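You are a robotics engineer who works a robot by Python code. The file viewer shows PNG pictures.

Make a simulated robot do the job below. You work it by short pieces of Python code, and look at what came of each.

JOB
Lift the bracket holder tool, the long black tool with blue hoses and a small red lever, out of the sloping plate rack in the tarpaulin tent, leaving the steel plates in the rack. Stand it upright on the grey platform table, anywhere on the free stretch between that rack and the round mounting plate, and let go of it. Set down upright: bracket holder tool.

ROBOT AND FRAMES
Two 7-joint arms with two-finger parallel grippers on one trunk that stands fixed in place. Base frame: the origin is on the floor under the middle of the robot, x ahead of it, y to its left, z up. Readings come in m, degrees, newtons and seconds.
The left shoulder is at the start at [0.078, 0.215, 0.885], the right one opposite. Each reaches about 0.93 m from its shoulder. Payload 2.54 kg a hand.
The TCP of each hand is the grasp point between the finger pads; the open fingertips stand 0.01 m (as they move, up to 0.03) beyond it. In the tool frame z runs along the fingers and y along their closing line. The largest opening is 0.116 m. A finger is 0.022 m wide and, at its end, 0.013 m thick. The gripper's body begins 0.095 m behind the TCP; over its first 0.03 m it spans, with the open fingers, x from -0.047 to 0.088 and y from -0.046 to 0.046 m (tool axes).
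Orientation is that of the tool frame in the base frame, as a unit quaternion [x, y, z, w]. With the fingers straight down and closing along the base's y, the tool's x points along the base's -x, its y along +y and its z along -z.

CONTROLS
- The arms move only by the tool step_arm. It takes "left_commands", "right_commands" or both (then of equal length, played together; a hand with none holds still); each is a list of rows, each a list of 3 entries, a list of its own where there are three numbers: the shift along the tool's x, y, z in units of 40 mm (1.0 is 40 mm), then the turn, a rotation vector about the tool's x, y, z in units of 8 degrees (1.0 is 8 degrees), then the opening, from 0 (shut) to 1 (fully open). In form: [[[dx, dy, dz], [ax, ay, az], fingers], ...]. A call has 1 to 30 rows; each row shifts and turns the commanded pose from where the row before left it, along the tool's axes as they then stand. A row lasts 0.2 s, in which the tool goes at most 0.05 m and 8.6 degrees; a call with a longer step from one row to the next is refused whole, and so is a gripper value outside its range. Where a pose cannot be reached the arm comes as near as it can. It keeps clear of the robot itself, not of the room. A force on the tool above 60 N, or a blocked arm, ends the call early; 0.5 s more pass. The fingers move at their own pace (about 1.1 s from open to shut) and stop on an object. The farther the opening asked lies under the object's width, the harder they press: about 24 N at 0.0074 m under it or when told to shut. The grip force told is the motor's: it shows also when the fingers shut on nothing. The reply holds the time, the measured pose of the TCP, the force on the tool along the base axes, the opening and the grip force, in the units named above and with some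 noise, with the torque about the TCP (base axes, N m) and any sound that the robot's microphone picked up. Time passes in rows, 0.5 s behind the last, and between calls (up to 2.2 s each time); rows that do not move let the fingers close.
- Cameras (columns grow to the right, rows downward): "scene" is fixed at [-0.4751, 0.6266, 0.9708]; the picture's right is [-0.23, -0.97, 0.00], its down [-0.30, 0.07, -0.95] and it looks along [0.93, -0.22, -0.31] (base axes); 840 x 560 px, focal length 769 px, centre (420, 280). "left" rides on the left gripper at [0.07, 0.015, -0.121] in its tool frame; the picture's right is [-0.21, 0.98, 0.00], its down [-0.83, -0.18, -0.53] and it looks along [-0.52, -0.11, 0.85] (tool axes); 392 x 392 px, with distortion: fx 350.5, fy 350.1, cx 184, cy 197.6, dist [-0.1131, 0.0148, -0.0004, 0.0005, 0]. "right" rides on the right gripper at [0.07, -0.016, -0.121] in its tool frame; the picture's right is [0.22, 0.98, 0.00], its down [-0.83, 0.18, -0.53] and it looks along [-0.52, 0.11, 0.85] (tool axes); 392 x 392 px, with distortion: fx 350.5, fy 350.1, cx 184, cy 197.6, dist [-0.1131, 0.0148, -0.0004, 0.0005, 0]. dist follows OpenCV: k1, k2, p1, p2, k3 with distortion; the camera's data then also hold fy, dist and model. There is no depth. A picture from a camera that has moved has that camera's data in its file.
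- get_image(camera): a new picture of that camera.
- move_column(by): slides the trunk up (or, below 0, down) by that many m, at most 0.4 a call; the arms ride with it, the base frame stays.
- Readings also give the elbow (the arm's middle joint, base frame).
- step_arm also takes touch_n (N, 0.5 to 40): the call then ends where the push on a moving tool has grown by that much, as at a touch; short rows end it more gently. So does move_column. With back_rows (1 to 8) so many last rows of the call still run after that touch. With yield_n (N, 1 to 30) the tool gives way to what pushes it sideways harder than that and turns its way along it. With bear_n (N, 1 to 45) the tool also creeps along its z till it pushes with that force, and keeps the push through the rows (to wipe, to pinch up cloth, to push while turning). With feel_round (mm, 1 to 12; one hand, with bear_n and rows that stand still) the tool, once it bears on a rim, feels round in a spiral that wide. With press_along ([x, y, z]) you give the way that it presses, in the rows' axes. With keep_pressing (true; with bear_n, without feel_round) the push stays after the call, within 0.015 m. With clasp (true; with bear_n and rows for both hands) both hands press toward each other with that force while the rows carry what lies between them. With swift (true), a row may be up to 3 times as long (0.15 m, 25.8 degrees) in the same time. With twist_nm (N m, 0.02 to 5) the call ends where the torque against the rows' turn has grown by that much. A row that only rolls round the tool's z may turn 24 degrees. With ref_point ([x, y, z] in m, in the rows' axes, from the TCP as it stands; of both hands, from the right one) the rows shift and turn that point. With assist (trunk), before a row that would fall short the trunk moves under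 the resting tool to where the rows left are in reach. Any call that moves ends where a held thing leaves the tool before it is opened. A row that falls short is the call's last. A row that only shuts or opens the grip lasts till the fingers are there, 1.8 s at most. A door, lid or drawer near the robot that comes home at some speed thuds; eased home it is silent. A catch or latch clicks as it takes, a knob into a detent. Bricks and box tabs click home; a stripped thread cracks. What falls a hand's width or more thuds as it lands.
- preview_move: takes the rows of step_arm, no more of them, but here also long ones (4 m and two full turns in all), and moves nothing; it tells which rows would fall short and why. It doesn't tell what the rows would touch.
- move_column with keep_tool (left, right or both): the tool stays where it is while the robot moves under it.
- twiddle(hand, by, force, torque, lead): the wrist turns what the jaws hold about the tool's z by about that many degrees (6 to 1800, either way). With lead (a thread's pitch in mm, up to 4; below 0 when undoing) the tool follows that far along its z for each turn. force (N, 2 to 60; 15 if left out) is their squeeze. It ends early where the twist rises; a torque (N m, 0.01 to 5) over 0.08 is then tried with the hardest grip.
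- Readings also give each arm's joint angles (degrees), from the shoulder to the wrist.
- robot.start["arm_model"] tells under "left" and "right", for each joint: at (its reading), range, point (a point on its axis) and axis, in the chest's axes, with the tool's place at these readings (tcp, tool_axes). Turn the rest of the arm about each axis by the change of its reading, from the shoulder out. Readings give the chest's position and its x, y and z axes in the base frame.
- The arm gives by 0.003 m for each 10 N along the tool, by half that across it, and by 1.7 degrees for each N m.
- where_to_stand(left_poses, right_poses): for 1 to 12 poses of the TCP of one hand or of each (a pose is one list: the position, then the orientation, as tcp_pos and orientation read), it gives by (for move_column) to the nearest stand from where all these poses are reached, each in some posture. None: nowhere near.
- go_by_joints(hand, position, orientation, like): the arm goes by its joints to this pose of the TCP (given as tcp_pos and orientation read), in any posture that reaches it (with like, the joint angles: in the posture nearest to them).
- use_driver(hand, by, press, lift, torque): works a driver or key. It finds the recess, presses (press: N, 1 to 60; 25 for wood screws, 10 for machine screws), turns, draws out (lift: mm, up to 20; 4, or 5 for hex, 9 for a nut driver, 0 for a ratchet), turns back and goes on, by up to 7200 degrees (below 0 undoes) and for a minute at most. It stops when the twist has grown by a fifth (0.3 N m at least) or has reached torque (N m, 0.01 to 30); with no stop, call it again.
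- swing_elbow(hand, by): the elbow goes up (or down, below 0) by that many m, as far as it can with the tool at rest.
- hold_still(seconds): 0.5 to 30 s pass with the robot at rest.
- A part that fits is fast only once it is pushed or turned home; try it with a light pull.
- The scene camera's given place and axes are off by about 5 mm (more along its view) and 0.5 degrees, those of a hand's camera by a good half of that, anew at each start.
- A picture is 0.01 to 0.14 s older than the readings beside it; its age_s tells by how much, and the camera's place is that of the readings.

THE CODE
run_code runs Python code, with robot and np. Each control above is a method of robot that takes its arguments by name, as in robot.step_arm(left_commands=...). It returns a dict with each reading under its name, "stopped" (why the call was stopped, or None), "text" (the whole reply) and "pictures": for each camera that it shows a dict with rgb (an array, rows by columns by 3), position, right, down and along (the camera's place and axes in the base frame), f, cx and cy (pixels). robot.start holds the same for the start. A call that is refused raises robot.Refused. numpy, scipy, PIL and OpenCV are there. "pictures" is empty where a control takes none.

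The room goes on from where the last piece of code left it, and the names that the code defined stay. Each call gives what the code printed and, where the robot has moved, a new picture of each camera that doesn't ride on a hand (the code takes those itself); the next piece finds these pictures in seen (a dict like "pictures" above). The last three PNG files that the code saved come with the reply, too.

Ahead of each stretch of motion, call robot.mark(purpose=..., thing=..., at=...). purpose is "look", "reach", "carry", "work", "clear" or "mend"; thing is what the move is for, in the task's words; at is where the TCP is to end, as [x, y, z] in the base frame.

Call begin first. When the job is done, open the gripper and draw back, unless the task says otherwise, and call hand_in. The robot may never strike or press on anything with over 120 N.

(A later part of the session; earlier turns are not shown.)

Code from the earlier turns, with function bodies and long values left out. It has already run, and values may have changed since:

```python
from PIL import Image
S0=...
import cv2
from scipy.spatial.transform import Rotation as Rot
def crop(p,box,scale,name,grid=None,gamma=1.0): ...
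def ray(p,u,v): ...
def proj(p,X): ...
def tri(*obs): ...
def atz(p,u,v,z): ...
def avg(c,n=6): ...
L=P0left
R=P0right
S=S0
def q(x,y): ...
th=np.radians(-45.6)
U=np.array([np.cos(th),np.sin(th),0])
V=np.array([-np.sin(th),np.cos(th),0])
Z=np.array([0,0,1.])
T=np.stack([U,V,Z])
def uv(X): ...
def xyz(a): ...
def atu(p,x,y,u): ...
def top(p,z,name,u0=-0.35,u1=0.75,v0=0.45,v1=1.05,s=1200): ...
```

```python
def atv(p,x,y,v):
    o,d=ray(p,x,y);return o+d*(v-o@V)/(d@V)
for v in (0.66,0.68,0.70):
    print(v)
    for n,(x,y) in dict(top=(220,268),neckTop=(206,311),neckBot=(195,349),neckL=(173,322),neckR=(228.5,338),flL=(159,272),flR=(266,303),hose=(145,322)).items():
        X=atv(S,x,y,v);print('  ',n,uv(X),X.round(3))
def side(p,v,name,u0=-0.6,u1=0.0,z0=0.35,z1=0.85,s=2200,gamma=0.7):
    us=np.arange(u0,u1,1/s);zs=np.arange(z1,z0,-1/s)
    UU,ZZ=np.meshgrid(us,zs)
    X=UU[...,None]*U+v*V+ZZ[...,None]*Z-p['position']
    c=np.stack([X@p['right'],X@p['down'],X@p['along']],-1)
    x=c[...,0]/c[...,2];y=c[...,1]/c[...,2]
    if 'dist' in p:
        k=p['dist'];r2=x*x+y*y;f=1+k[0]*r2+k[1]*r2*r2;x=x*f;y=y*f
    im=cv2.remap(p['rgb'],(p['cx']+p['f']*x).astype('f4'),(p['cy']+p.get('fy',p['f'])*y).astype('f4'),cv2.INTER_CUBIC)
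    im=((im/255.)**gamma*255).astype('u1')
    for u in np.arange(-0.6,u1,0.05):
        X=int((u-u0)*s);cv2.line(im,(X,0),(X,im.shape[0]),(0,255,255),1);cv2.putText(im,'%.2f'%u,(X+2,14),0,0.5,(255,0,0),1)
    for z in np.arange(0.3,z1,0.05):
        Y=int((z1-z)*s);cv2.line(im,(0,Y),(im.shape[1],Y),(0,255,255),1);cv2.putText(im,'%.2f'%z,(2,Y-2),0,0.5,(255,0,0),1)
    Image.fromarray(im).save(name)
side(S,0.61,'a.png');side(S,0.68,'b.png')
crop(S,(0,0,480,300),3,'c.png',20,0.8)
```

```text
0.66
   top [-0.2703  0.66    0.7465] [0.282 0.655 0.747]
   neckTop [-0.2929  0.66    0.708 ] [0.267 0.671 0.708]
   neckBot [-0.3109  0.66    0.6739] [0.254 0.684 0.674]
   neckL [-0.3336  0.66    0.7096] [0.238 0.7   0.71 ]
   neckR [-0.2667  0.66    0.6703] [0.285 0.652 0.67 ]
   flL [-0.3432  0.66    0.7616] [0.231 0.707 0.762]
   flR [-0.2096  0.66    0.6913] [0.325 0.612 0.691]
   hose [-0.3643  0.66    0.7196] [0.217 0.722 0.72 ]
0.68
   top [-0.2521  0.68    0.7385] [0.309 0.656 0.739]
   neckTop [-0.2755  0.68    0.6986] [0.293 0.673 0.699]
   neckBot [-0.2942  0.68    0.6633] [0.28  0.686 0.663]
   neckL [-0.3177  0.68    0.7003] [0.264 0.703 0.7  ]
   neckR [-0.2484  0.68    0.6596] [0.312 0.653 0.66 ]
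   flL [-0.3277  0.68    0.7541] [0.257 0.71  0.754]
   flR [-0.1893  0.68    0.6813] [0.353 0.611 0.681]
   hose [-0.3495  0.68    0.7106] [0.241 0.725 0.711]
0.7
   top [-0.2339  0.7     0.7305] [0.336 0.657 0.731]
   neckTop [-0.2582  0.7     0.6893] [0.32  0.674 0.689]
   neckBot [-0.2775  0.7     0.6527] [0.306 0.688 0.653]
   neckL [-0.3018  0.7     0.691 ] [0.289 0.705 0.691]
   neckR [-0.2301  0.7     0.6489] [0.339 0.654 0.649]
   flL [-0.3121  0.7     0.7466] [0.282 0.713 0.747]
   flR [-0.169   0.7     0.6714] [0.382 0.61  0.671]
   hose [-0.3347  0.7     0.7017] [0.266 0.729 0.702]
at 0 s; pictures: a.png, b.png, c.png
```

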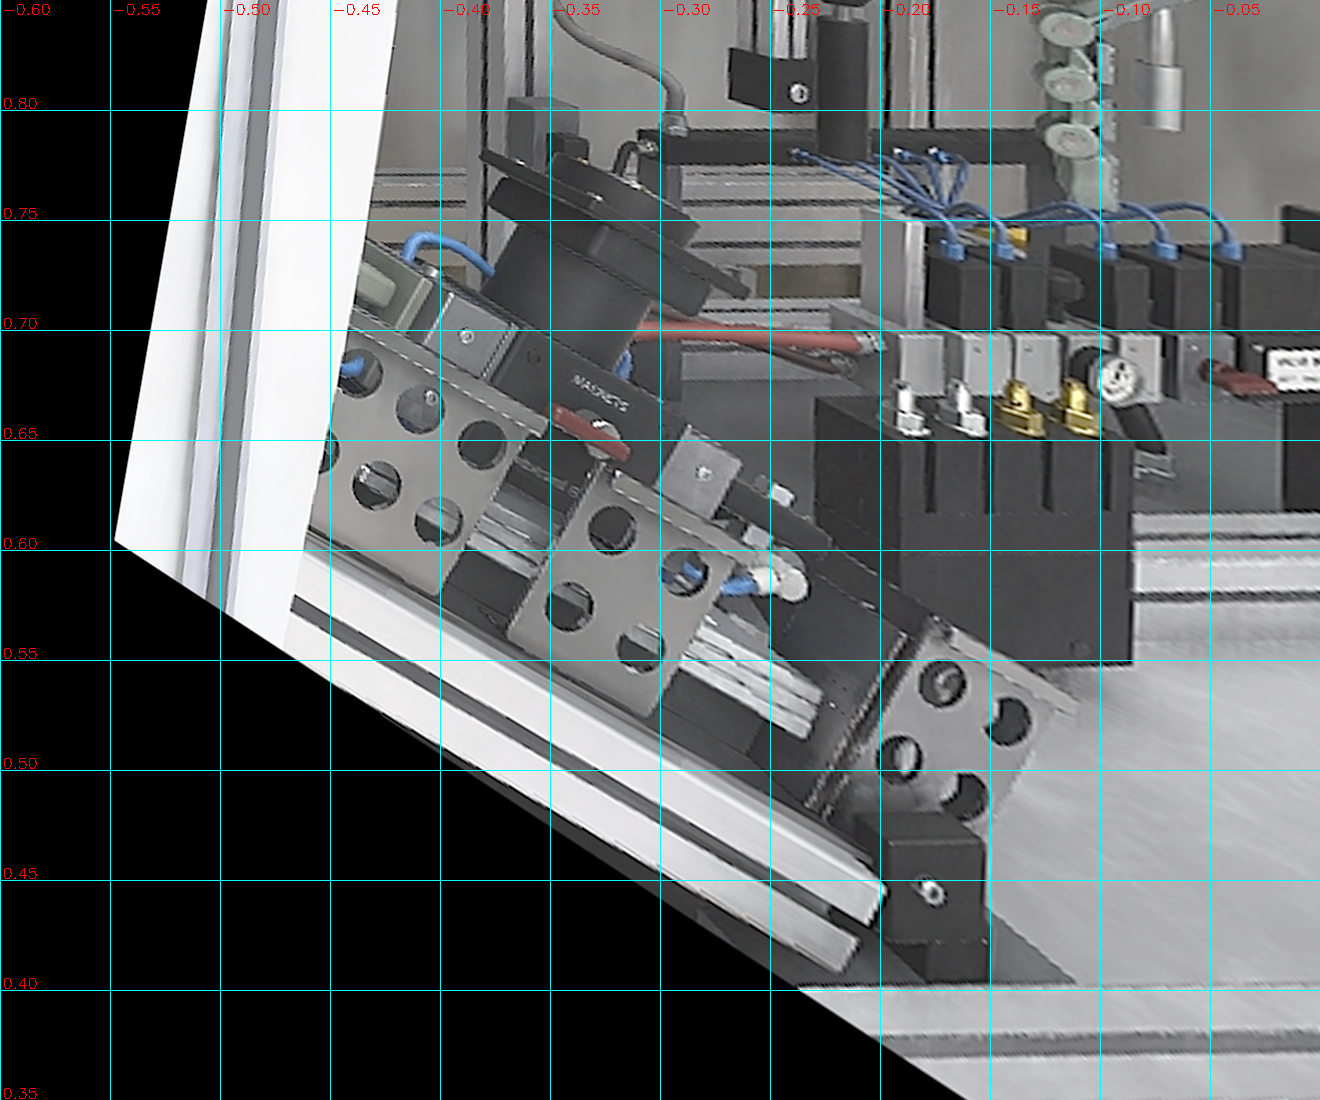

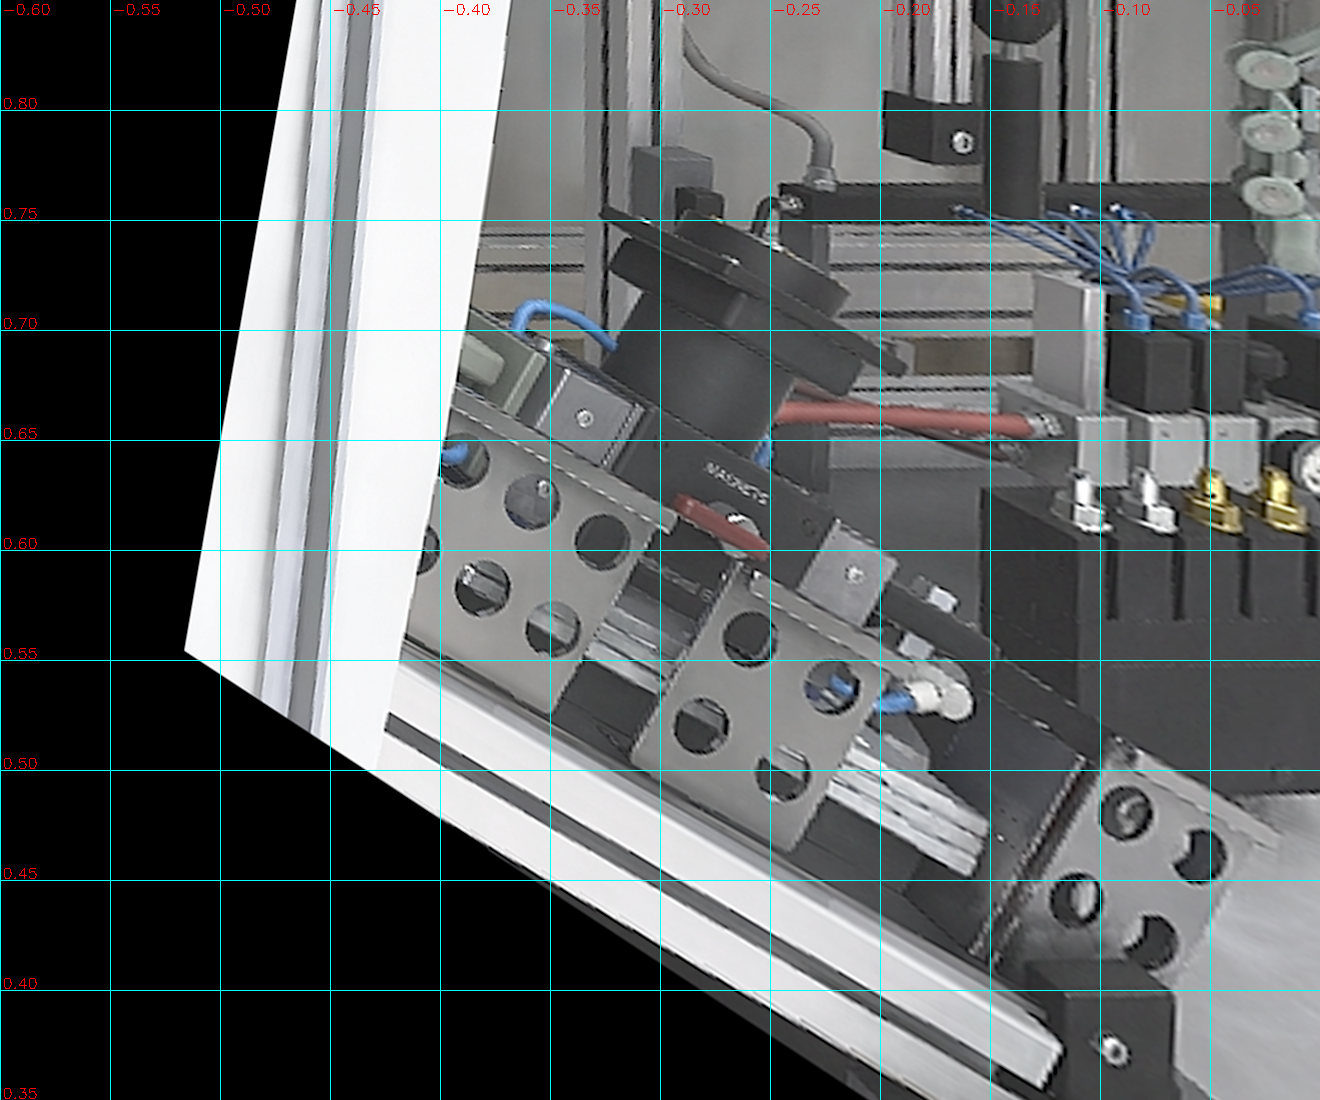

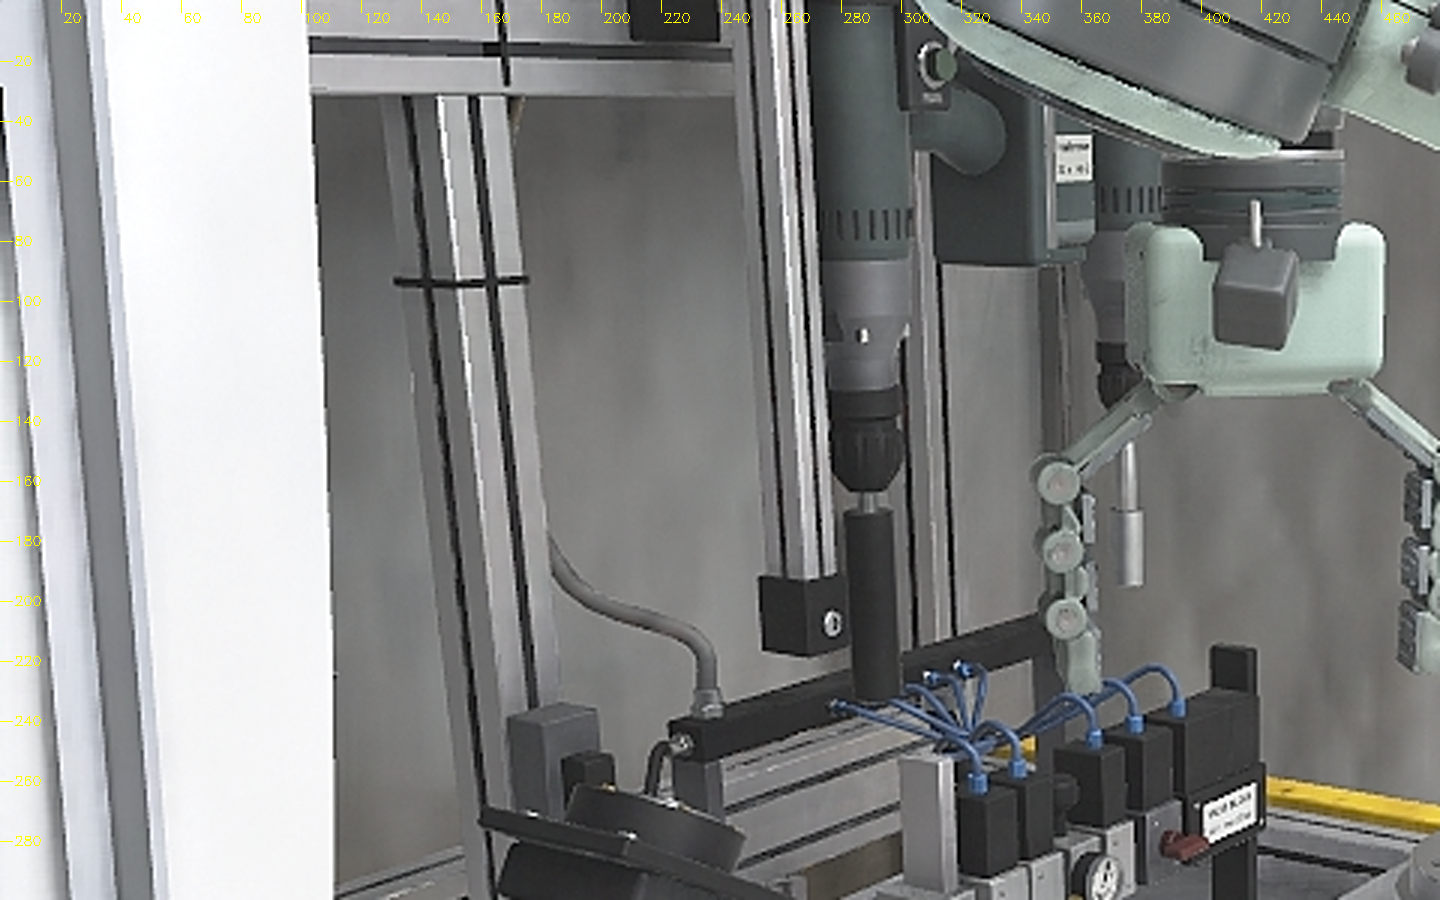

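```python
# right door post: vertical line seen in scene and right camera
for (x,y) in [(660,170),(630,405),(668,170),(640,408)]:
    print([uv(atv(S,x,y,v)) for v in (0.4,0.45,0.5,0.55)])
for (x,y) in [(200,425),(5,750),(160,380),(0,620),(188,412),(0,690)]:
    print('R',[uv(atv(R,*q(x,y),v)) for v in (0.4,0.45,0.5,0.55)])
print('floor line',uv(atz(S,700,420,0)),uv(atz(S,733,340,0)))
for (x,y) in [(103,0),(111,270),(100,555),(35,0),(68,555)]:
    print('Ledge',[uv(atv(S,x,y,v)) for v in (0.4,0.45,0.5,0.55)])
def pose(r,h='left'): return np.array(r[h+'_tcp_pos']),Rot.from_quat(r[h+'_orientation'])
def rows_to(p0,R0,wps,step=0.035,ang=6.5):
    """wps: list of (pos,Rot,grip); straight segments"""
    rows=[];p=np.array(p0);Rc=R0
    for (p1,R1,g) in wps:
        p1=np.array(p1);rv=(Rc.inv()*R1).as_rotvec()
        n=max(1,int(np.ceil(max(np.linalg.norm(p1-p)/step,np.degrees(np.linalg.norm(rv))/ang))))
        d=(p1-p)/n
        for i in range(n):
            rows.append([(Rc.inv().apply(d)/0.04).tolist(),(np.degrees(rv)/n/8).tolist(),float(g)])
            Rc=Rc*Rot.from_rotvec(rv/n)
        p=p1
    return rows
def Rtop(tilt):
    t=np.radians(tilt);n=np.sin(t)*U+np.cos(t)*Z
    z=-n;x=-V;y=np.cross(z,x)
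    return Rot.from_matrix(np.stack([x,y,z],1))
p0,R0=pose(robot.start)
rows=rows_to(p0,R0,[(xyz([-0.175,0.63,0.83]),Rtop(30),1)])
r=robot.preview_move(left_commands=rows);print(len(rows),r)
rows2=rows_to(p0,R0,[(xyz([-0.175,0.63,0.83]),Rtop(30),1),(xyz([-0.25,0.70,0.70]),Rtop(30),1)])
r=robot.preview_move(left_commands=rows2);print(r['text'])
```

```text
[array([0.3337, 0.4   , 0.7806]), array([0.5187, 0.45  , 0.749 ]), array([0.7037, 0.5   , 0.7174]), array([0.8887, 0.55  , 0.6858])]
[array([0.2925, 0.4   , 0.4236]), array([0.4707, 0.45  , 0.3327]), array([0.6489, 0.5   , 0.2418]), array([0.827 , 0.55  , 0.1509])]
[array([0.3772, 0.4   , 0.7743]), array([0.5694, 0.45  , 0.7416]), array([0.7616, 0.5   , 0.709 ]), array([0.9538, 0.55  , 0.6763])]
[array([0.3512, 0.4   , 0.3928]), array([0.5391, 0.45  , 0.2968]), array([0.727 , 0.5   , 0.2008]), array([0.9149, 0.55  , 0.1048])]
R [array([0.4558, 0.4   , 0.5887]), array([0.5622, 0.45  , 0.4003]), array([0.6686, 0.5   , 0.2119]), array([0.7749, 0.55  , 0.0235])]
R [array([0.4657, 0.4   , 0.7075]), array([0.5803, 0.45  , 0.6185]), array([0.6949, 0.5   , 0.5295]), array([0.8096, 0.55  , 0.4405])]
R [array([0.5081, 0.4   , 0.4968]), array([0.6582, 0.45  , 0.2316]), array([ 0.8083,  0.5   , -0.0337]), array([ 0.9584,  0.55  , -0.299 ])]
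R [array([0.5078, 0.4   , 0.6447]), array([0.6576, 0.45  , 0.5032]), array([0.8075, 0.5   , 0.3616]), array([0.9573, 0.55  , 0.2201])]
R [array([0.468 , 0.4   , 0.5674]), array([0.5846, 0.45  , 0.3612]), array([0.7012, 0.5   , 0.155 ]), array([ 0.8178,  0.55  , -0.0512])]
R [array([0.4829, 0.4   , 0.683 ]), array([0.6118, 0.45  , 0.5736]), array([0.7408, 0.5   , 0.4642]), array([0.8698, 0.55  , 0.3548])]
floor line [1.1379 0.4511 0.    ] [1.7616 0.4941 0.    ]
Ledge [array([-0.559 ,  0.4   ,  0.9833]), array([-0.5223,  0.45  ,  0.9854]), array([-0.4856,  0.5   ,  0.9875]), array([-0.4489,  0.55  ,  0.9896])]
Ledge [array([-0.5719,  0.4   ,  0.8664]), array([-0.5373,  0.45  ,  0.849 ]), array([-0.5027,  0.5   ,  0.8317]), array([-0.4681,  0.55  ,  0.8144])]
Ledge [array([-0.5981,  0.4   ,  0.7279]), array([-0.5678,  0.45  ,  0.6875]), array([-0.5376,  0.5   ,  0.6472]), array([-0.5073,  0.55  ,  0.6068])]
Ledge [array([-0.59  ,  0.4   ,  0.9824]), array([-0.5584,  0.45  ,  0.9843]), array([-0.5268,  0.5   ,  0.9862]), array([-0.4953,  0.55  ,  0.9882])]
Ledge [array([-0.6137,  0.4   ,  0.738 ]), array([-0.5861,  0.45  ,  0.6994]), array([-0.5584,  0.5   ,  0.6607]), array([-0.5308,  0.55  ,  0.622 ])]
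9 {'stopped': None, 'text': 'every row is in reach', 'every row is in reach': '', 'pictures': {}}
every row is in reach
at 0 s; pictures: scene
```

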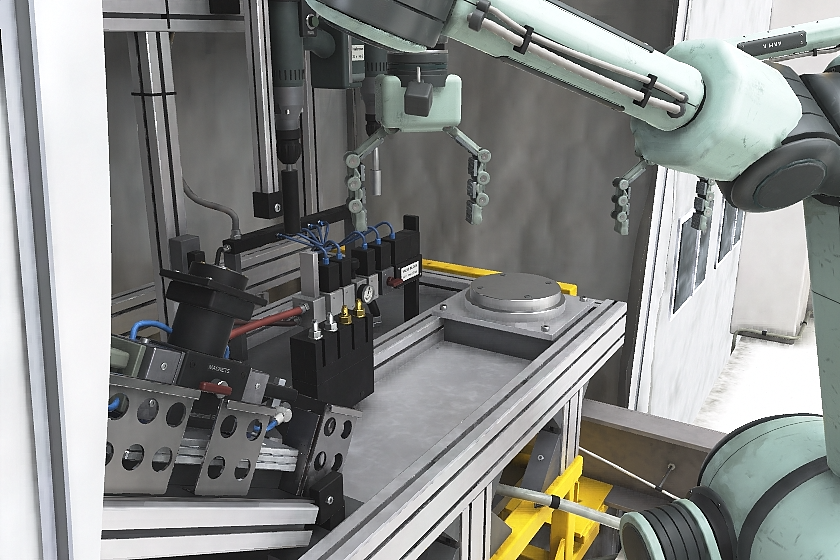

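```python
from scipy.optimize import least_squares
AM=robot.start['arm_model']['left']
def fk(qd,chest=np.array([0.0478,-0.0003,0.8848])):
    Rm=np.eye(3);t=np.zeros(3);pts=[]
    for i in range(7):
        a=np.array(AM['axis'][i]);a/=np.linalg.norm(a);pt=np.array(AM['point'][i])
        pts.append(Rm@pt+t+chest)
        Ri=Rot.from_rotvec(a*np.radians(qd[i]-AM['at'][i])).as_matrix()
        t=t+Rm@(pt-Ri@pt);Rm=Rm@Ri
    return Rm@np.array(AM['tcp'])+t+chest,Rot.from_matrix(Rm@np.array(AM['tool_axes']).T),pts
lo,hi=np.array(AM['range']).T
def ik(p,Rr,q0,w=0.0005,chest=np.array([0.0478,-0.0003,0.8848])):
    def f(x):
        a,b,_=fk(x,chest);return np.r_[(a-p)*10,(b*Rr.inv()).as_rotvec()*3,w*(x-q0)]
    s=least_squares(f,np.clip(q0,lo+1,hi-1),bounds=(lo,hi));return s.x,np.linalg.norm(s.fun[:6])
def Rfront(tilt,pitch=0):
    t=np.radians(tilt);n=np.sin(t)*U+np.cos(t)*Z;pp=np.radians(pitch)
    z=V*np.cos(pp)-n*np.sin(pp);x=n*np.cos(pp)+V*np.sin(pp);y=np.cross(z,x)
    return Rot.from_matrix(np.stack([x,y,z],1))
rv=(Rfront(30)*R0.inv()).as_rotvec();print('rot',np.degrees(np.linalg.norm(rv)),uv(rv/np.linalg.norm(rv)))
G=xyz([-0.25,0.70,0.695])
rng=np.random.default_rng(0)
for name,(p,Rr) in dict(grasp=(G,Rfront(30)),place=(xyz([0.15,0.68,0.54]),Rfront(0))).items():
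    print(name)
    for k in range(14):
        x,e=ik(p,Rr,np.array(AM['at']) if k==0 else rng.uniform(lo,hi),w=0.00005)
        if e<0.01: print(x.round(0),uv(fk(x)[2][3]).round(2))
wps=[(xyz([-0.235,0.56,0.72]),Rfront(30),1)]
print(robot.preview_move(left_commands=rows_to(p0,R0,wps,ang=8))['text'])
wps+=[(G,Rfront(30),1),(xyz([-0.20,0.70,0.78]),Rfront(30),1),(xyz([0.12,0.68,0.76]),Rfront(0),1),(xyz([0.15,0.68,0.54]),Rfront(0),1)]
print(robot.preview_move(left_commands=rows_to(p0,R0,wps,step=0.08,ang=16))['text'])
```

```text
rot 169.83109884789621 [ 0.089   0.7043 -0.7043]
grasp
[ -65.  142.  -49.  125.   -7. -106.   -1.] [-0.09  0.54  0.98]
[  76.  124. -122.  125.  131.   61.  107.] [-0.44  0.29  0.92]
[  89.   19.  127.  125. -164.  104. -150.] [0.04 0.53 0.87]
[  50.   -2.  108.  125. -138.   81. -111.] [0.08 0.4  0.65]
[ -15.    2.   66.  125. -139.   32.  -51.] [-0.18  0.17  0.55]
[   1.   -4.   76.  125. -131.   44.  -71.] [-0.09  0.21  0.53]
[ -48.   22.   51.  125.  -24.  -23. -139.] [-0.36  0.15  0.66]
[ 107.  140. -131.  125.  -48.  -41.  -96.] [-0.44  0.2   0.8 ]
[  50.  117. -107.  125.  -46.  -72.  -62.] [-0.41  0.35  0.97]
[-45.  20.  52. 125. 164.  22.  30.] [-0.35  0.14  0.64]
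[ 17. 116. -86. 125. -41. -82. -51.] [-0.36  0.41  1.01]
[ -32.   11.   57.  125. -164.   22.  -13.] [-0.28  0.14  0.59]
place
[  65.   43. -117.   97.  -14. -108.  -48.] [-0.09  0.53  0.76]
[  7.  29. -33.  97. -63. -76. -87.] [-0.18  0.36  0.58]
[ 44.  46. -88.  97. 148. 102. 117.] [-0.15  0.5   0.7 ]
[ -1.  13. -14.  97. 105.  60.  87.] [-0.14  0.27  0.54]
[  1. -23.  21.  97.  67.  23.  91.] [0.01 0.13 0.56]
left hand would fall short: row 11, 12, 13, 14, 15, 16, 17, 18, 19, 20, 21, 22 (row 11: joint 4 at its end (1 is at the shoulder); short by 0.006 m and 5.0 degrees; the last pose is in reach with the trunk moved by 0.05 m; with assist the robot looks for a place from which the rows are in reach)
left hand would fall short: row 6, 7, 8, 9, 10, 11, 12, 13, 14, 15, 16, 21, 22, 23 (row 6: joint 4 at its end (1 is at the shoulder); short by 0.013 m and 13.0 degrees; another posture of the arm reaches the last pose; with assist the robot looks for a place from which the rows are in reach)
at 0 s; pictures: scene
```

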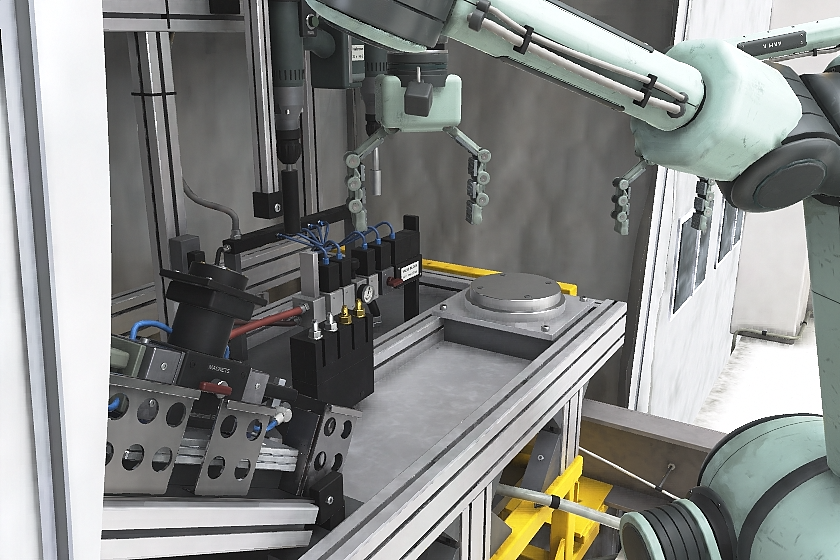

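```python
N30=np.sin(np.radians(30))*U+np.cos(np.radians(30))*Z
A30=np.cos(np.radians(30))*U-np.sin(np.radians(30))*Z
for pre in ([-0.22,0.63,0.75],[-0.22,0.65,0.76]):
    wps=[(xyz(pre),Rfront(30),1)]
    print(pre,robot.preview_move(left_commands=rows_to(p0,R0,wps,ang=8))['text'])
    for w in [(G,Rfront(30),1),(xyz([-0.205,0.70,0.773]),Rfront(30),1),(xyz([0.12,0.68,0.76]),Rfront(0),1),(xyz([0.15,0.68,0.54]),Rfront(0),1),(xyz([0.15,0.56,0.60]),Rfront(0),1)]:
        wps.append(w);rows=rows_to(p0,R0,wps,step=0.08,ang=16)
        print('  ',len(rows),robot.preview_move(left_commands=rows)['text'])
```

```text
[-0.22, 0.63, 0.75] left hand would fall short: row 14, 15, 16, 17, 18, 19, 20, 21, 22 (row 14: joint 4 at its end (1 is at the shoulder); short by 0.006 m and 7.0 degrees; another posture of the arm reaches the last pose; with assist the robot looks for a place from which the rows are in reach)
   13 left hand would fall short: row 7, 8, 9, 10, 11, 12 (row 7: joint 4 at its end (1 is at the shoulder); short by 0.008 m and 9.0 degrees; another posture of the arm reaches the last pose; with assist the robot looks for a place from which the rows are in reach)
   15 left hand would fall short: row 7, 8, 9, 10, 11, 12 (row 7: joint 4 at its end (1 is at the shoulder); short by 0.008 m and 9.0 degrees; another posture of the arm reaches the last pose; with assist the robot looks for a place from which the rows are in reach)
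   20 left hand would fall short: row 7, 8, 9, 10, 11, 12 (row 7: joint 4 at its end (1 is at the shoulder); short by 0.008 m and 9.0 degrees; another posture of the arm reaches the last pose; with assist the robot looks for a place from which the rows are in reach)
   23 left hand would fall short: row 7, 8, 9, 10, 11, 12, 21, 22, 23 (row 7: joint 4 at its end (1 is at the shoulder); short by 0.008 m and 9.0 degrees; another posture of the arm reaches the last pose; with assist the robot looks for a place from which the rows are in reach)
   25 left hand would fall short: row 7, 8, 9, 10, 11, 12, 21, 22, 23, 24, 25 (row 7: joint 4 at its end (1 is at the shoulder); short by 0.008 m and 9.0 degrees; another posture of the arm reaches the last pose; with assist the robot looks for a place from which the rows are in reach)
[-0.22, 0.65, 0.76] left hand would fall short: row 14, 15, 16, 17, 18, 19, 20, 21, 22 (row 14: joint 4 at its end (1 is at the shoulder); short by 0.003 m and 3.0 degrees; another posture of the arm reaches the last pose; with assist the robot looks for a place from which the rows are in reach)
   13 left hand would fall short: row 7, 8, 9, 10, 11, 12 (row 7: joint 4 at its end (1 is at the shoulder); short by 0.003 m and 3.0 degrees; another posture of the arm reaches the last pose; with assist the robot looks for a place from which the rows are in reach)
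   15 left hand would fall short: row 7, 8, 9, 10, 11, 12 (row 7: joint 4 at its end (1 is at the shoulder); short by 0.003 m and 3.0 degrees; another posture of the arm reaches the last pose; with assist the robot looks for a place from which the rows are in reach)
   20 left hand would fall short: row 7, 8, 9, 10, 11, 12 (row 7: joint 4 at its end (1 is at the shoulder); short by 0.003 m and 3.0 degrees; another posture of the arm reaches the last pose; with assist the robot looks for a place from which the rows are in reach)
   23 left hand would fall short: row 7, 8, 9, 10, 11, 12 (row 7: joint 4 at its end (1 is at the shoulder); short by 0.003 m and 3.0 degrees; another posture of the arm reaches the last pose; with assist the robot looks for a place from which the rows are in reach)
   25 left hand would fall short: row 7, 8, 9, 10, 11, 12 (row 7: joint 4 at its end (1 is at the shoulder); short by 0.003 m and 3.0 degrees; another posture of the arm reaches the last pose; with assist the robot looks for a place from which the rows are in reach)
at 0 s; pictures: scene
```

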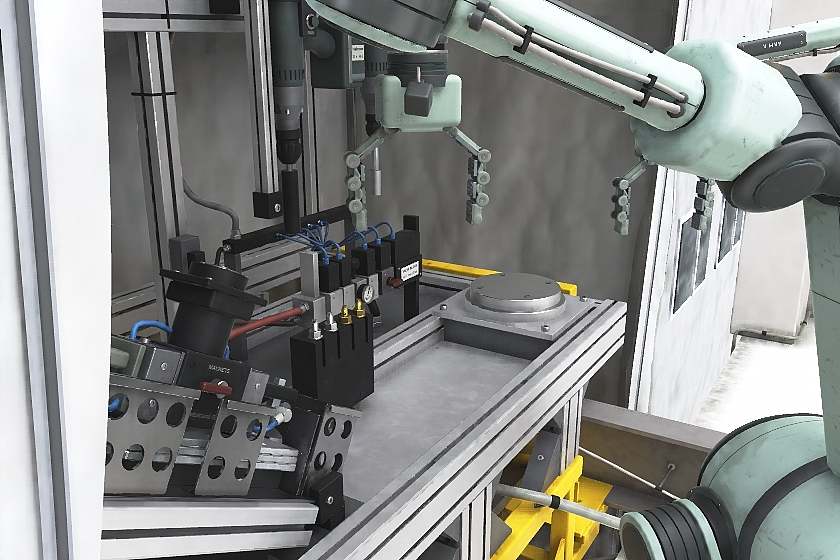

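```python
print('bar end',tri((L,*q(968,965)),(S,226,247)),uv(tri((L,*q(968,965)),(S,226,247))[0]))
from scipy.spatial.transform import Slerp
def track(qs,p,Rr,wps,chest,verbose=True):
    x=np.array(qs,float)
    for (p1,R1,g) in wps:
        n=max(1,int(max(np.linalg.norm(p1-p)/0.02,np.degrees((Rr.inv()*R1).magnitude())/5)))
        sl=Slerp([0,1],Rot.concatenate([Rr,R1]));em=0;mx=0;j4=0
        for s in np.linspace(0,1,n+1)[1:]:
            x2,e=ik(p+(p1-p)*s,sl(s),x,w=0.001,chest=chest);em=max(em,e);mx=max(mx,abs(x2-x).max());x=x2;j4=max(j4,x[3])
        print('   ',x.round(0),'elbow',uv(fk(x,chest)[2][3]).round(2),'err %.3f maxstep %.0f j4 %.0f'%(em,mx,j4))
        p,Rr=p1,R1
for h in (0.06,0.11,0.15):
    print(h);ch=np.array([0.0478,-0.0003,0.8848+h])
    wps=[(xyz([-0.235,0.60,0.725]),Rfront(30),1),(G,Rfront(30),1),(xyz([-0.205,0.70,0.773]),Rfront(30),1),(xyz([0.12,0.68,0.76]),Rfront(0),1),(xyz([0.15,0.68,0.54]),Rfront(0),1),(xyz([0.15,0.56,0.60]),Rfront(0),1)]
    track(AM['at'],p0+[0,0,h],R0,wps,ch)
```

```text
bar end (array([0.8688, 0.6643, 0.6116]), [0.0012, 0.0012]) [0.1332 1.0855 0.6116]
0.06
    [ -37.  113.  -58.  135.  -37. -115.  -40.] elbow [-0.28  0.49  1.04] err 0.234 maxstep 37 j4 144
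    [-35. 112. -51. 118. -32. -97. -37.] elbow [-0.28  0.49  1.03] err 0.000 maxstep 4 j4 131
    [-28. 126. -53. 130. -25. -96. -37.] elbow [-0.24  0.48  1.11] err 0.000 maxstep 4 j4 130
    [ -66.  147.   21.  121.   19. -109.  -28.] elbow [-0.04  0.54  1.05] err 0.001 maxstep 10 j4 134
    [-66. 147.  10. 118.  16. -84. -19.] elbow [-0.04  0.54  1.05] err 1.640 maxstep 2 j4 121
    [ -66.  147.   18.  133.   20. -101.  -21.] elbow [-0.04  0.53  1.05] err 1.597 maxstep 3 j4 133
0.11
    [ -45.  104.  -48.  127.  -40. -114.  -45.] elbow [-0.3   0.49  1.04] err 0.173 maxstep 35 j4 144
    [-42. 102. -41. 111. -36. -96. -42.] elbow [-0.31  0.48  1.03] err 0.000 maxstep 4 j4 124
    [-35. 117. -46. 124. -27. -98. -41.] elbow [-0.26  0.5   1.11] err 0.000 maxstep 4 j4 124
    [ 10.  42. -33. 116. -49. -86. -97.] elbow [-0.22  0.41  0.73] err 0.003 maxstep 14 j4 128
    [ 12.  27. -44.  75. -66. -77. -67.] elbow [-0.15  0.36  0.69] err 0.000 maxstep 5 j4 113
    [  2.  26. -47.  98. -70. -91. -80.] elbow [-0.18  0.32  0.68] err 0.000 maxstep 5 j4 98
0.15
    [ -51.   95.  -38.  121.  -45. -110.  -50.] elbow [-0.33  0.47  1.03] err 0.118 maxstep 33 j4 142
    [-46.  92. -32. 105. -43. -92. -48.] elbow [-0.34  0.46  1.02] err 0.000 maxstep 4 j4 118
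    [-41. 109. -39. 119. -30. -98. -45.] elbow [-0.28  0.5   1.1 ] err 0.000 maxstep 5 j4 119
    [  8.  40. -35. 111. -53. -84. -92.] elbow [-0.22  0.4   0.77] err 0.001 maxstep 8 j4 123
    [ 13.  23. -46.  65. -69. -76. -60.] elbow [-0.13  0.36  0.72] err 0.000 maxstep 6 j4 108
    [  2.  24. -48.  90. -72. -89. -74.] elbow [-0.17  0.31  0.71] err 0.000 maxstep 5 j4 90
at 0 s; pictures: none, as the robot has not moved
```

```python
q0=np.array(AM['at'])
PRE=xyz([-0.235,0.595,0.725])
for h in (0.0,0.10):
  ch=np.array([0.0478,-0.0003,0.8848+h])
  for like in ([-20,50,10,120,120,60,100],[-20,25,30,120,140,45,70]):
    x,e=ik(PRE,Rfront(30),np.array(like,float),w=0.0003,chest=ch)
    print('h',h,x.round(0),round(e,3))
    for s in np.linspace(0,1,7):
        a,b,pts=fk(q0+(x-q0)*s,ch);print('      tcp',uv(a).round(2),'wrist',uv(pts[5]).round(2),'elbow',uv(pts[3]).round(2),'cam',uv(a+b.apply([0.09,0,-0.12])).round(2))
    wps=[(G,Rfront(30),1),(xyz([-0.205,0.70,0.773]),Rfront(30),1),(xyz([0.12,0.68,0.76]),Rfront(0),1),(xyz([0.15,0.68,0.54]),Rfront(0),1),(xyz([0.15,0.56,0.60]),Rfront(0),1)]
    track(x,PRE,Rfront(30),wps,ch)
P=lambda p,r:list(p)+list(r.as_quat())
print(robot.where_to_stand(left_poses=[P(PRE,Rfront(30))]+[P(w[0],w[1]) for w in wps])['text'])
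```

```text
h 0.0 [-66.  12.  51. 142. 141.  27.  59.] 0.001
      tcp [-0.08  0.55  0.77] wrist [-0.08  0.55  1.01] elbow [-0.38  0.38  1.  ] cam [-0.15  0.48  0.89]
      tcp [0.08 0.49 0.73] wrist [-0.02  0.54  0.94] elbow [-0.34  0.45  0.93] cam [-0.04  0.46  0.82]
      tcp [0.18 0.43 0.75] wrist [0.   0.52 0.87] elbow [-0.33  0.46  0.83] cam [0.04 0.4  0.79]
      tcp [0.21 0.44 0.8 ] wrist [-0.02  0.5   0.81] elbow [-0.34  0.41  0.73] cam [0.07 0.38 0.81]
      tcp [0.15 0.53 0.81] wrist [-0.07  0.47  0.76] elbow [-0.36  0.31  0.67] cam [0.05 0.42 0.83]
      tcp [-0.01  0.61  0.76] wrist [-0.15  0.43  0.72] elbow [-0.38  0.18  0.68] cam [-0.05  0.47  0.81]
      tcp [-0.24  0.6   0.72] wrist [-0.24  0.36  0.72] elbow [-0.38  0.05  0.74] cam [-0.19  0.48  0.8 ]
    [-56.  28.  49. 125. 144.  28.  59.] elbow [-0.4   0.16  0.71] err 0.000 maxstep 4 j4 139
    [-63.  39.  57. 135. 159.  43.  54.] elbow [-0.42  0.21  0.76] err 0.000 maxstep 4 j4 135
    [ 13.  35. -19. 126. 136.  85.  60.] elbow [-0.18  0.4   0.6 ] err 0.001 maxstep 7 j4 139
    [  5.  27. -30.  97. 116.  74.  92.] elbow [-0.17  0.35  0.57] err 0.000 maxstep 4 j4 125
    [ -2.  23. -36. 117. 108.  87.  80.] elbow [-0.19  0.3   0.56] err 0.000 maxstep 4 j4 117
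h 0.0 [-66.  12.  51. 142. 141.  27.  59.] 0.0
      tcp [-0.08  0.55  0.77] wrist [-0.08  0.55  1.01] elbow [-0.38  0.38  1.  ] cam [-0.15  0.48  0.89]
      tcp [0.08 0.49 0.73] wrist [-0.02  0.54  0.94] elbow [-0.34  0.45  0.93] cam [-0.04  0.46  0.82]
      tcp [0.18 0.43 0.75] wrist [0.   0.52 0.87] elbow [-0.33  0.46  0.83] cam [0.04 0.4  0.79]
      tcp [0.21 0.44 0.8 ] wrist [-0.02  0.5   0.81] elbow [-0.34  0.41  0.73] cam [0.07 0.38 0.81]
      tcp [0.15 0.53 0.81] wrist [-0.07  0.47  0.76] elbow [-0.36  0.31  0.67] cam [0.05 0.42 0.83]
      tcp [-0.01  0.61  0.76] wrist [-0.15  0.43  0.72] elbow [-0.38  0.18  0.68] cam [-0.05  0.47  0.81]
      tcp [-0.24  0.6   0.72] wrist [-0.24  0.36  0.72] elbow [-0.38  0.05  0.74] cam [-0.19  0.48  0.8 ]
    [-56.  28.  49. 125. 144.  28.  59.] elbow [-0.4   0.16  0.71] err 0.000 maxstep 4 j4 139
    [-63.  39.  57. 135. 159.  43.  53.] elbow [-0.42  0.21  0.75] err 0.000 maxstep 4 j4 135
    [ 13.  35. -19. 126. 136.  85.  60.] elbow [-0.18  0.4   0.6 ] err 0.001 maxstep 7 j4 139
    [  5.  27. -30.  97. 116.  74.  92.] elbow [-0.17  0.34  0.57] err 0.000 maxstep 4 j4 125
    [ -2.  23. -36. 117. 108.  87.  80.] elbow [-0.19  0.3   0.56] err 0.000 maxstep 4 j4 117
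h 0.1 [-66.  18.  35. 129. 105.  34.  90.] 0.0
      tcp [-0.08  0.55  0.87] wrist [-0.08  0.55  1.11] elbow [-0.38  0.38  1.1 ] cam [-0.15  0.48  0.99]
      tcp [0.07 0.53 0.81] wrist [-0.02  0.55  1.03] elbow [-0.35  0.45  1.03] cam [-0.04  0.47  0.91]
      tcp [0.17 0.49 0.79] wrist [0.   0.54 0.94] elbow [-0.33  0.46  0.94] cam [0.05 0.43 0.86]
      tcp [0.21 0.5  0.8 ] wrist [-0.01  0.52  0.86] elbow [-0.34  0.42  0.84] cam [0.09 0.42 0.85]
      tcp [0.16 0.56 0.79] wrist [-0.06  0.49  0.79] elbow [-0.36  0.32  0.79] cam [0.07 0.45 0.84]
      tcp [0.   0.62 0.74] wrist [-0.14  0.43  0.74] elbow [-0.38  0.2   0.78] cam [-0.03  0.49  0.81]
      tcp [-0.24  0.6   0.72] wrist [-0.24  0.36  0.72] elbow [-0.39  0.08  0.84] cam [-0.19  0.48  0.8 ]
    [-54.  30.  35. 112. 112.  32.  89.] elbow [-0.39  0.17  0.8 ] err 0.000 maxstep 4 j4 126
    [-60.  38.  39. 126. 133.  43.  73.] elbow [-0.42  0.21  0.84] err 0.001 maxstep 6 j4 126
    [  0.  22. -13. 117. 122.  68.  68.] elbow [-0.18  0.31  0.66] err 0.000 maxstep 5 j4 129
    [  3.  16. -23.  78.  99.  64. 107.] elbow [-0.14  0.29  0.65] err 0.000 maxstep 5 j4 114
    [ -9.  12. -27. 100.  95.  73.  94.] elbow [-0.17  0.23  0.64] err 0.000 maxstep 4 j4 100
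h 0.1 [-49.  -2.  46. 129. 117.   9.  65.] 0.0
      tcp [-0.08  0.55  0.87] wrist [-0.08  0.55  1.11] elbow [-0.38  0.38  1.1 ] cam [-0.15  0.48  0.99]
      tcp [0.08 0.51 0.83] wrist [-0.02  0.55  1.04] elbow [-0.34  0.46  1.02] cam [-0.04  0.47  0.92]
      tcp [0.18 0.47 0.84] wrist [0.01 0.54 0.97] elbow [-0.32  0.47  0.9 ] cam [0.05 0.43 0.89]
      tcp [0.22 0.48 0.88] wrist [-0.01  0.53  0.9 ] elbow [-0.31  0.41  0.79] cam [0.08 0.42 0.89]
      tcp [0.16 0.56 0.88] wrist [-0.06  0.51  0.83] elbow [-0.31  0.3   0.72] cam [0.06 0.45 0.89]
      tcp [0.   0.63 0.81] wrist [-0.14  0.45  0.76] elbow [-0.3   0.16  0.7 ] cam [-0.03  0.5   0.85]
      tcp [-0.24  0.6   0.72] wrist [-0.24  0.36  0.72] elbow [-0.28  0.02  0.75] cam [-0.19  0.48  0.8 ]
    [-40.  14.  44. 112. 121.  13.  64.] elbow [-0.31  0.13  0.72] err 0.000 maxstep 4 j4 126
    [-49.  27.  41. 126. 140.  33.  56.] elbow [-0.38  0.17  0.77] err 0.001 maxstep 6 j4 126
    [ -2.   7.  -3. 117. 117.  55.  59.] elbow [-0.12  0.24  0.64] err 0.000 maxstep 3 j4 129
    [  0.   7. -11.  78.  88.  55. 106.] elbow [-0.11  0.25  0.64] err 0.000 maxstep 5 j4 114
    [-14.   1. -16. 100.  85.  61.  94.] elbow [-0.15  0.16  0.64] err 0.000 maxstep 4 j4 100
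by: 0.0
at 0 s; pictures: scene
```

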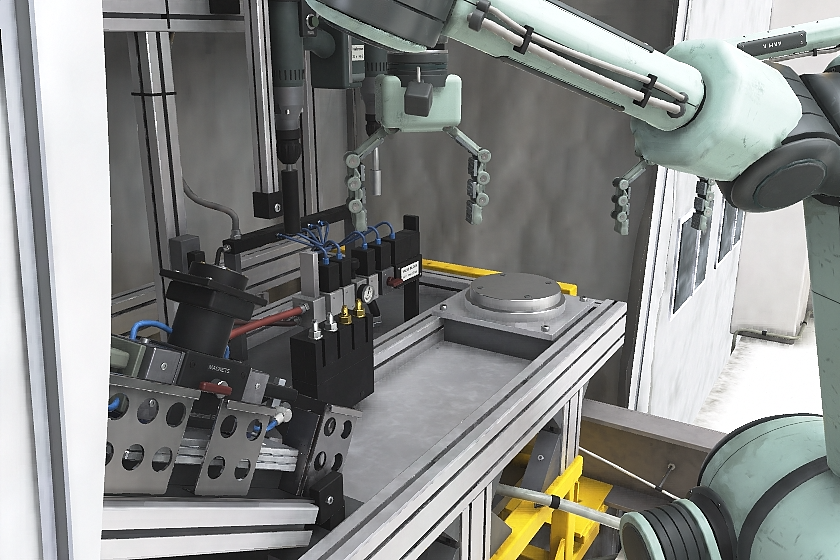

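```python
robot.mark(purpose='reach',thing='bracket holder tool',at=[float(x) for x in p0])
r=robot.move_column(by=0.12,keep_tool='left');print(r['text'])
p1,R1=pose(r)
PRE=xyz([-0.235,0.595,0.725])
wps=[(PRE,Rfront(30),1)]
print(robot.preview_move(left_commands=rows_to(p1,R1,wps,ang=8))['text'])
for w in [(G,Rfront(30),1),(xyz([-0.205,0.70,0.773]),Rfront(30),1),(xyz([0.12,0.68,0.76]),Rfront(0),1),(xyz([0.15,0.68,0.54]),Rfront(0),1),(xyz([0.15,0.56,0.60]),Rfront(0),1)]:
    wps.append(w)
rows=rows_to(p1,R1,wps,step=0.08,ang=16)
print('  ',len(rows),robot.preview_move(left_commands=rows)['text'])
```

```text
time: 2.4
left_tcp_pos: [0.335, 0.4435, 0.7734]
left_orientation: [0.0, 1.0, 0.0, 0.0]
left_wrist_force: [-0.4, 0.6, 0.1]
left_wrist_torque: [0.05, 0.01, 0.01]
left_grip_width: 0.1157
left_grip_force: 0.0
left_joint angles: [33.7, 111.6, -44.5, 127.0, 99.4, -72.5, 21.8]
left_elbow: [0.0249, 0.5452, 1.1076]
right_tcp_pos: [0.5436, 0.0187, 0.8121]
right_orientation: [0.0, 1.0, 0.0, 0.0]
right_wrist_force: [0.1, 0.1, 0.2]
right_wrist_torque: [0.03, 0.01, -0.01]
right_grip_width: 0.116
right_grip_force: 0.0
right_joint angles: [108.7, 14.8, -107.5, 88.4, -71.2, 78.6, -111.1]
right_elbow: [0.4035, -0.2847, 1.1046]
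trunk travel left (down, up): [-0.242, 0.047]
chest position: [0.0483, -0.0003, 1.0038]
chest axes: [[1.0, 0.0, -0.0001], [0.0, 1.0, 0.0], [0.0001, 0.0, 1.0]]
left hand would fall short: row 18, 19, 20, 21, 22 (row 18: joint 1, 6 at its end (1 is at the shoulder); short by 0.008 m and 8.0 degrees; another posture of the arm reaches the last pose; with assist the robot looks for a place from which the rows are in reach)
   25 left hand would fall short: row 9, 10, 11, 12 (row 9: joint 1, 6 at its end (1 is at the shoulder); short by 0.008 m and 8.0 degrees; another posture of the arm reaches the last pose; with assist the robot looks for a place from which the rows are in reach)
at 2 s; pictures: scene
```

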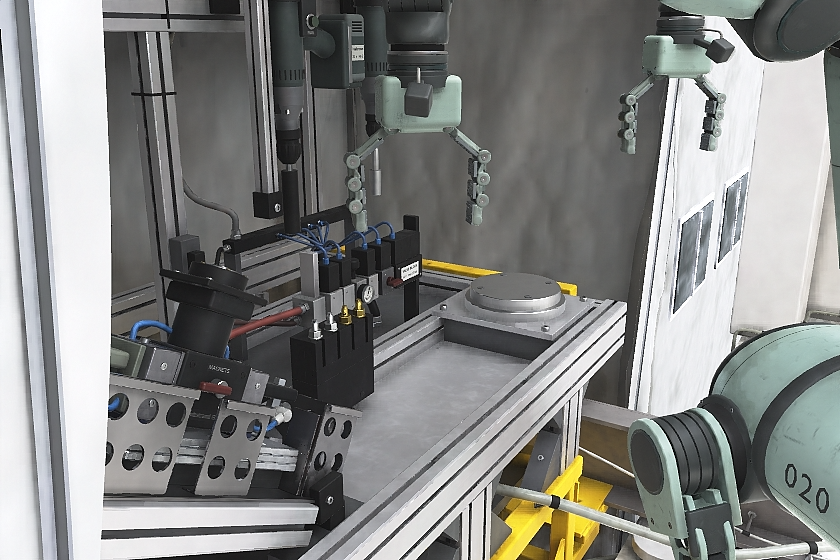

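```python
q1=np.array(r['left_joint angles']);CH=np.array(r['chest position'])
def curve(pa,Ra,pb,Rb,dp,dr,n):
    sl=Slerp([0,1],Rot.concatenate([Ra,Rb]));out=[]
    for s in np.linspace(0,1,n+1)[1:]:
        w=4*s*(1-s)
        out.append((pa+(pb-pa)*s+w*xyz(dp),Rot.from_rotvec(w*np.radians(xyz(dr)))*sl(s),1))
    return out
rest=[(G,Rfront(30),1),(xyz([-0.205,0.70,0.773]),Rfront(30),1),(xyz([0.12,0.68,0.76]),Rfront(0),1),(xyz([0.15,0.68,0.54]),Rfront(0),1),(xyz([0.15,0.56,0.60]),Rfront(0),1)]
for pre,pit in (([-0.235,0.595,0.725],0),([-0.225,0.60,0.74],12)):
  for dp in ([0,0,0],[0.04,0.03,0.02]):
    for dr in ([0,0,0],[0,-20,-20],[0,-35,-35],[0,-55,-55]):
        w=curve(p1,R1,xyz(pre),Rfront(30,pit),dp,dr,14)
        t=robot.preview_move(left_commands=rows_to(p1,R1,w+rest,step=0.09,ang=40))['text']
        print(pit,dp,dr,t[:150])
```

```text
0 [0, 0, 0] [0, 0, 0] left hand would fall short: row 11, 12, 13, 14, 15 (row 11: joint 1, 6 at its end (1 is at the shoulder); short by 0.003 m and 3.0 degrees; another po
0 [0, 0, 0] [0, -20, -20] left hand would fall short: row 6, 7, 8, 9, 10, 11, 12, 13, 14 (row 6: joint 4 at its end (1 is at the shoulder); short by 0.009 m and 9.0 degrees; an
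0 [0, 0, 0] [0, -35, -35] left hand would fall short: row 7, 8, 9, 10, 11, 12, 13, 14 (row 7: joint 4 at its end (1 is at the shoulder); short by 0.01 m and 12.0 degrees; anoth
0 [0, 0, 0] [0, -55, -55] left hand would fall short: row 8, 9, 10, 11, 13, 14, 15, 16, 17, 18, 19, 20, 21, 22, 23, 24, 25, 26, 27 (row 8: joint 2, 7 at its end (1 is at the sh
0 [0.04, 0.03, 0.02] [0, 0, 0] left hand would fall short: row 12, 13, 14, 15 (row 12: joint 1, 6 at its end (1 is at the shoulder); short by 0.011 m and 6.0 degrees; another postur
0 [0.04, 0.03, 0.02] [0, -20, -20] left hand would fall short: row 7, 8, 9, 10, 11, 12, 13 (row 7: joint 4 at its end (1 is at the shoulder); short by 0.003 m and 4.0 degrees; another p
0 [0.04, 0.03, 0.02] [0, -35, -35] left hand would fall short: row 8, 9, 10, 11, 12 (row 8: joint 4 at its end (1 is at the shoulder); short by 0.011 m and 12.0 degrees; another posture
0 [0.04, 0.03, 0.02] [0, -55, -55] left hand would fall short: row 13, 14, 15, 16, 17, 18, 19, 20, 21, 22, 23, 24, 25, 26, 27 (row 13: joint 6, 7 at its end (1 is at the shoulder); shor
12 [0, 0, 0] [0, 0, 0] every row is in reach
12 [0, 0, 0] [0, -20, -20] left hand would fall short: row 7, 8, 9, 10, 11, 12, 13, 14, 15 (row 7: joint 4 at its end (1 is at the shoulder); short by 0.01 m and 12.0 degrees; a
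12 [0, 0, 0] [0, -35, -35] left hand would fall short: row 9, 10 (row 9: joint 4 at its end (1 is at the shoulder); short by 0.007 m and 9.0 degrees; another posture of the arm 
12 [0, 0, 0] [0, -55, -55] left hand would fall short: row 9, 10, 13, 14, 15, 16, 17, 18, 19, 20, 21, 22, 23, 24, 25, 26, 27 (row 9: joint 2, 7 at its end (1 is at the shoulder)
12 [0.04, 0.03, 0.02] [0, 0, 0] every row is in reach
12 [0.04, 0.03, 0.02] [0, -20, -20] left hand would fall short: row 8, 9, 10, 11, 12, 13, 14 (row 8: joint 4 at its end (1 is at the shoulder); short by 0.005 m and 5.0 degrees; another 
12 [0.04, 0.03, 0.02] [0, -35, -35] left hand would fall short: row 10 (row 10: joint 4 at its end (1 is at the shoulder); short by 0.014 m and 12.0 degrees; another posture of the arm r
12 [0.04, 0.03, 0.02] [0, -55, -55] every row is in reach
at 2 s; pictures: scene
```

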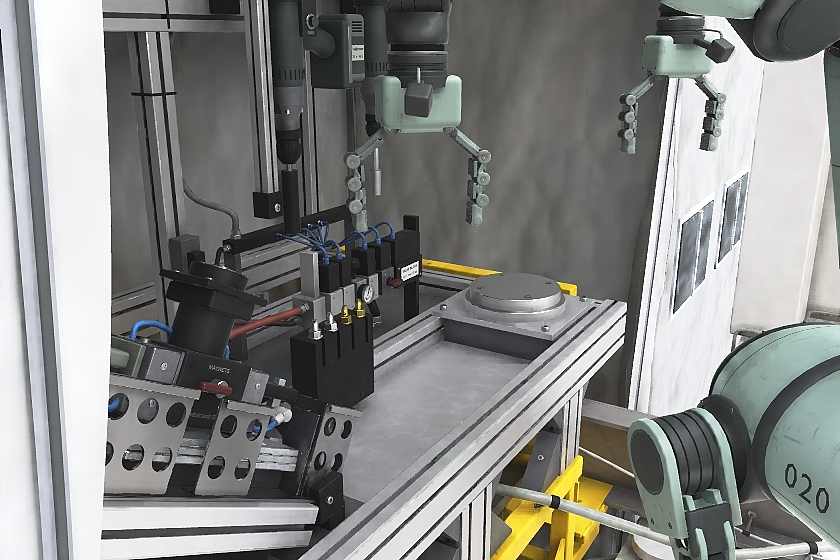

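```python
PRE=xyz([-0.225,0.60,0.74])
W=curve(p1,R1,PRE,Rfront(30,12),[0.01,0.01,0.025],[0,0,0],24)
print(robot.preview_move(left_commands=rows_to(p1,R1,W,step=0.045,ang=8.4))['text'])
robot.mark(purpose='reach',thing='bracket holder tool',at=[float(x) for x in G])
r=robot.step_arm(left_commands=rows_to(p1,R1,W[:13],step=0.045,ang=8.4));print(r['text'])
L1=robot.get_image(camera='left')['pictures']['left']
crop(L1,(0,0,392,392),3,'a.png',20,0.75)
```

```text
every row is in reach
time: 6.5
left_tcp_pos: [0.3152, 0.5178, 0.7824]
left_orientation: [0.537, 0.712, 0.345, -0.293]
left_wrist_force: [-0.3, -0.3, -0.9]
left_wrist_torque: [0.01, -0.02, -0.02]
left_grip_width: 0.1157
left_grip_force: 0.0
left_joint angles: [123.4, 88.1, -147.9, 136.2, 40.3, -116.3, -26.4]
left_elbow: [0.1079, 0.5648, 1.0297]
right_tcp_pos: [0.5436, 0.0189, 0.8126]
right_orientation: [0.0, 1.0, -0.001, 0.0]
right_wrist_force: [-0.8, 0.3, -0.1]
right_wrist_torque: [-0.03, 0.01, -0.02]
right_grip_width: 0.116
right_grip_force: 0.1
right_joint angles: [104.5, 15.1, -106.0, 88.7, -75.5, 78.6, -109.9]
right_elbow: [0.41, -0.2855, 1.1099]
left joints allow a turn about the tool's z of: [0.0, 0.0]
trunk travel left (down, up): [-0.267, 0.022]
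chest position: [0.0482, -0.0005, 1.0299]
chest axes: [[1.0, 0.0, 0.0001], [0.0, 1.0, 0.0], [-0.0001, 0.0, 1.0]]
at 6 s; pictures: scene, a.png
```

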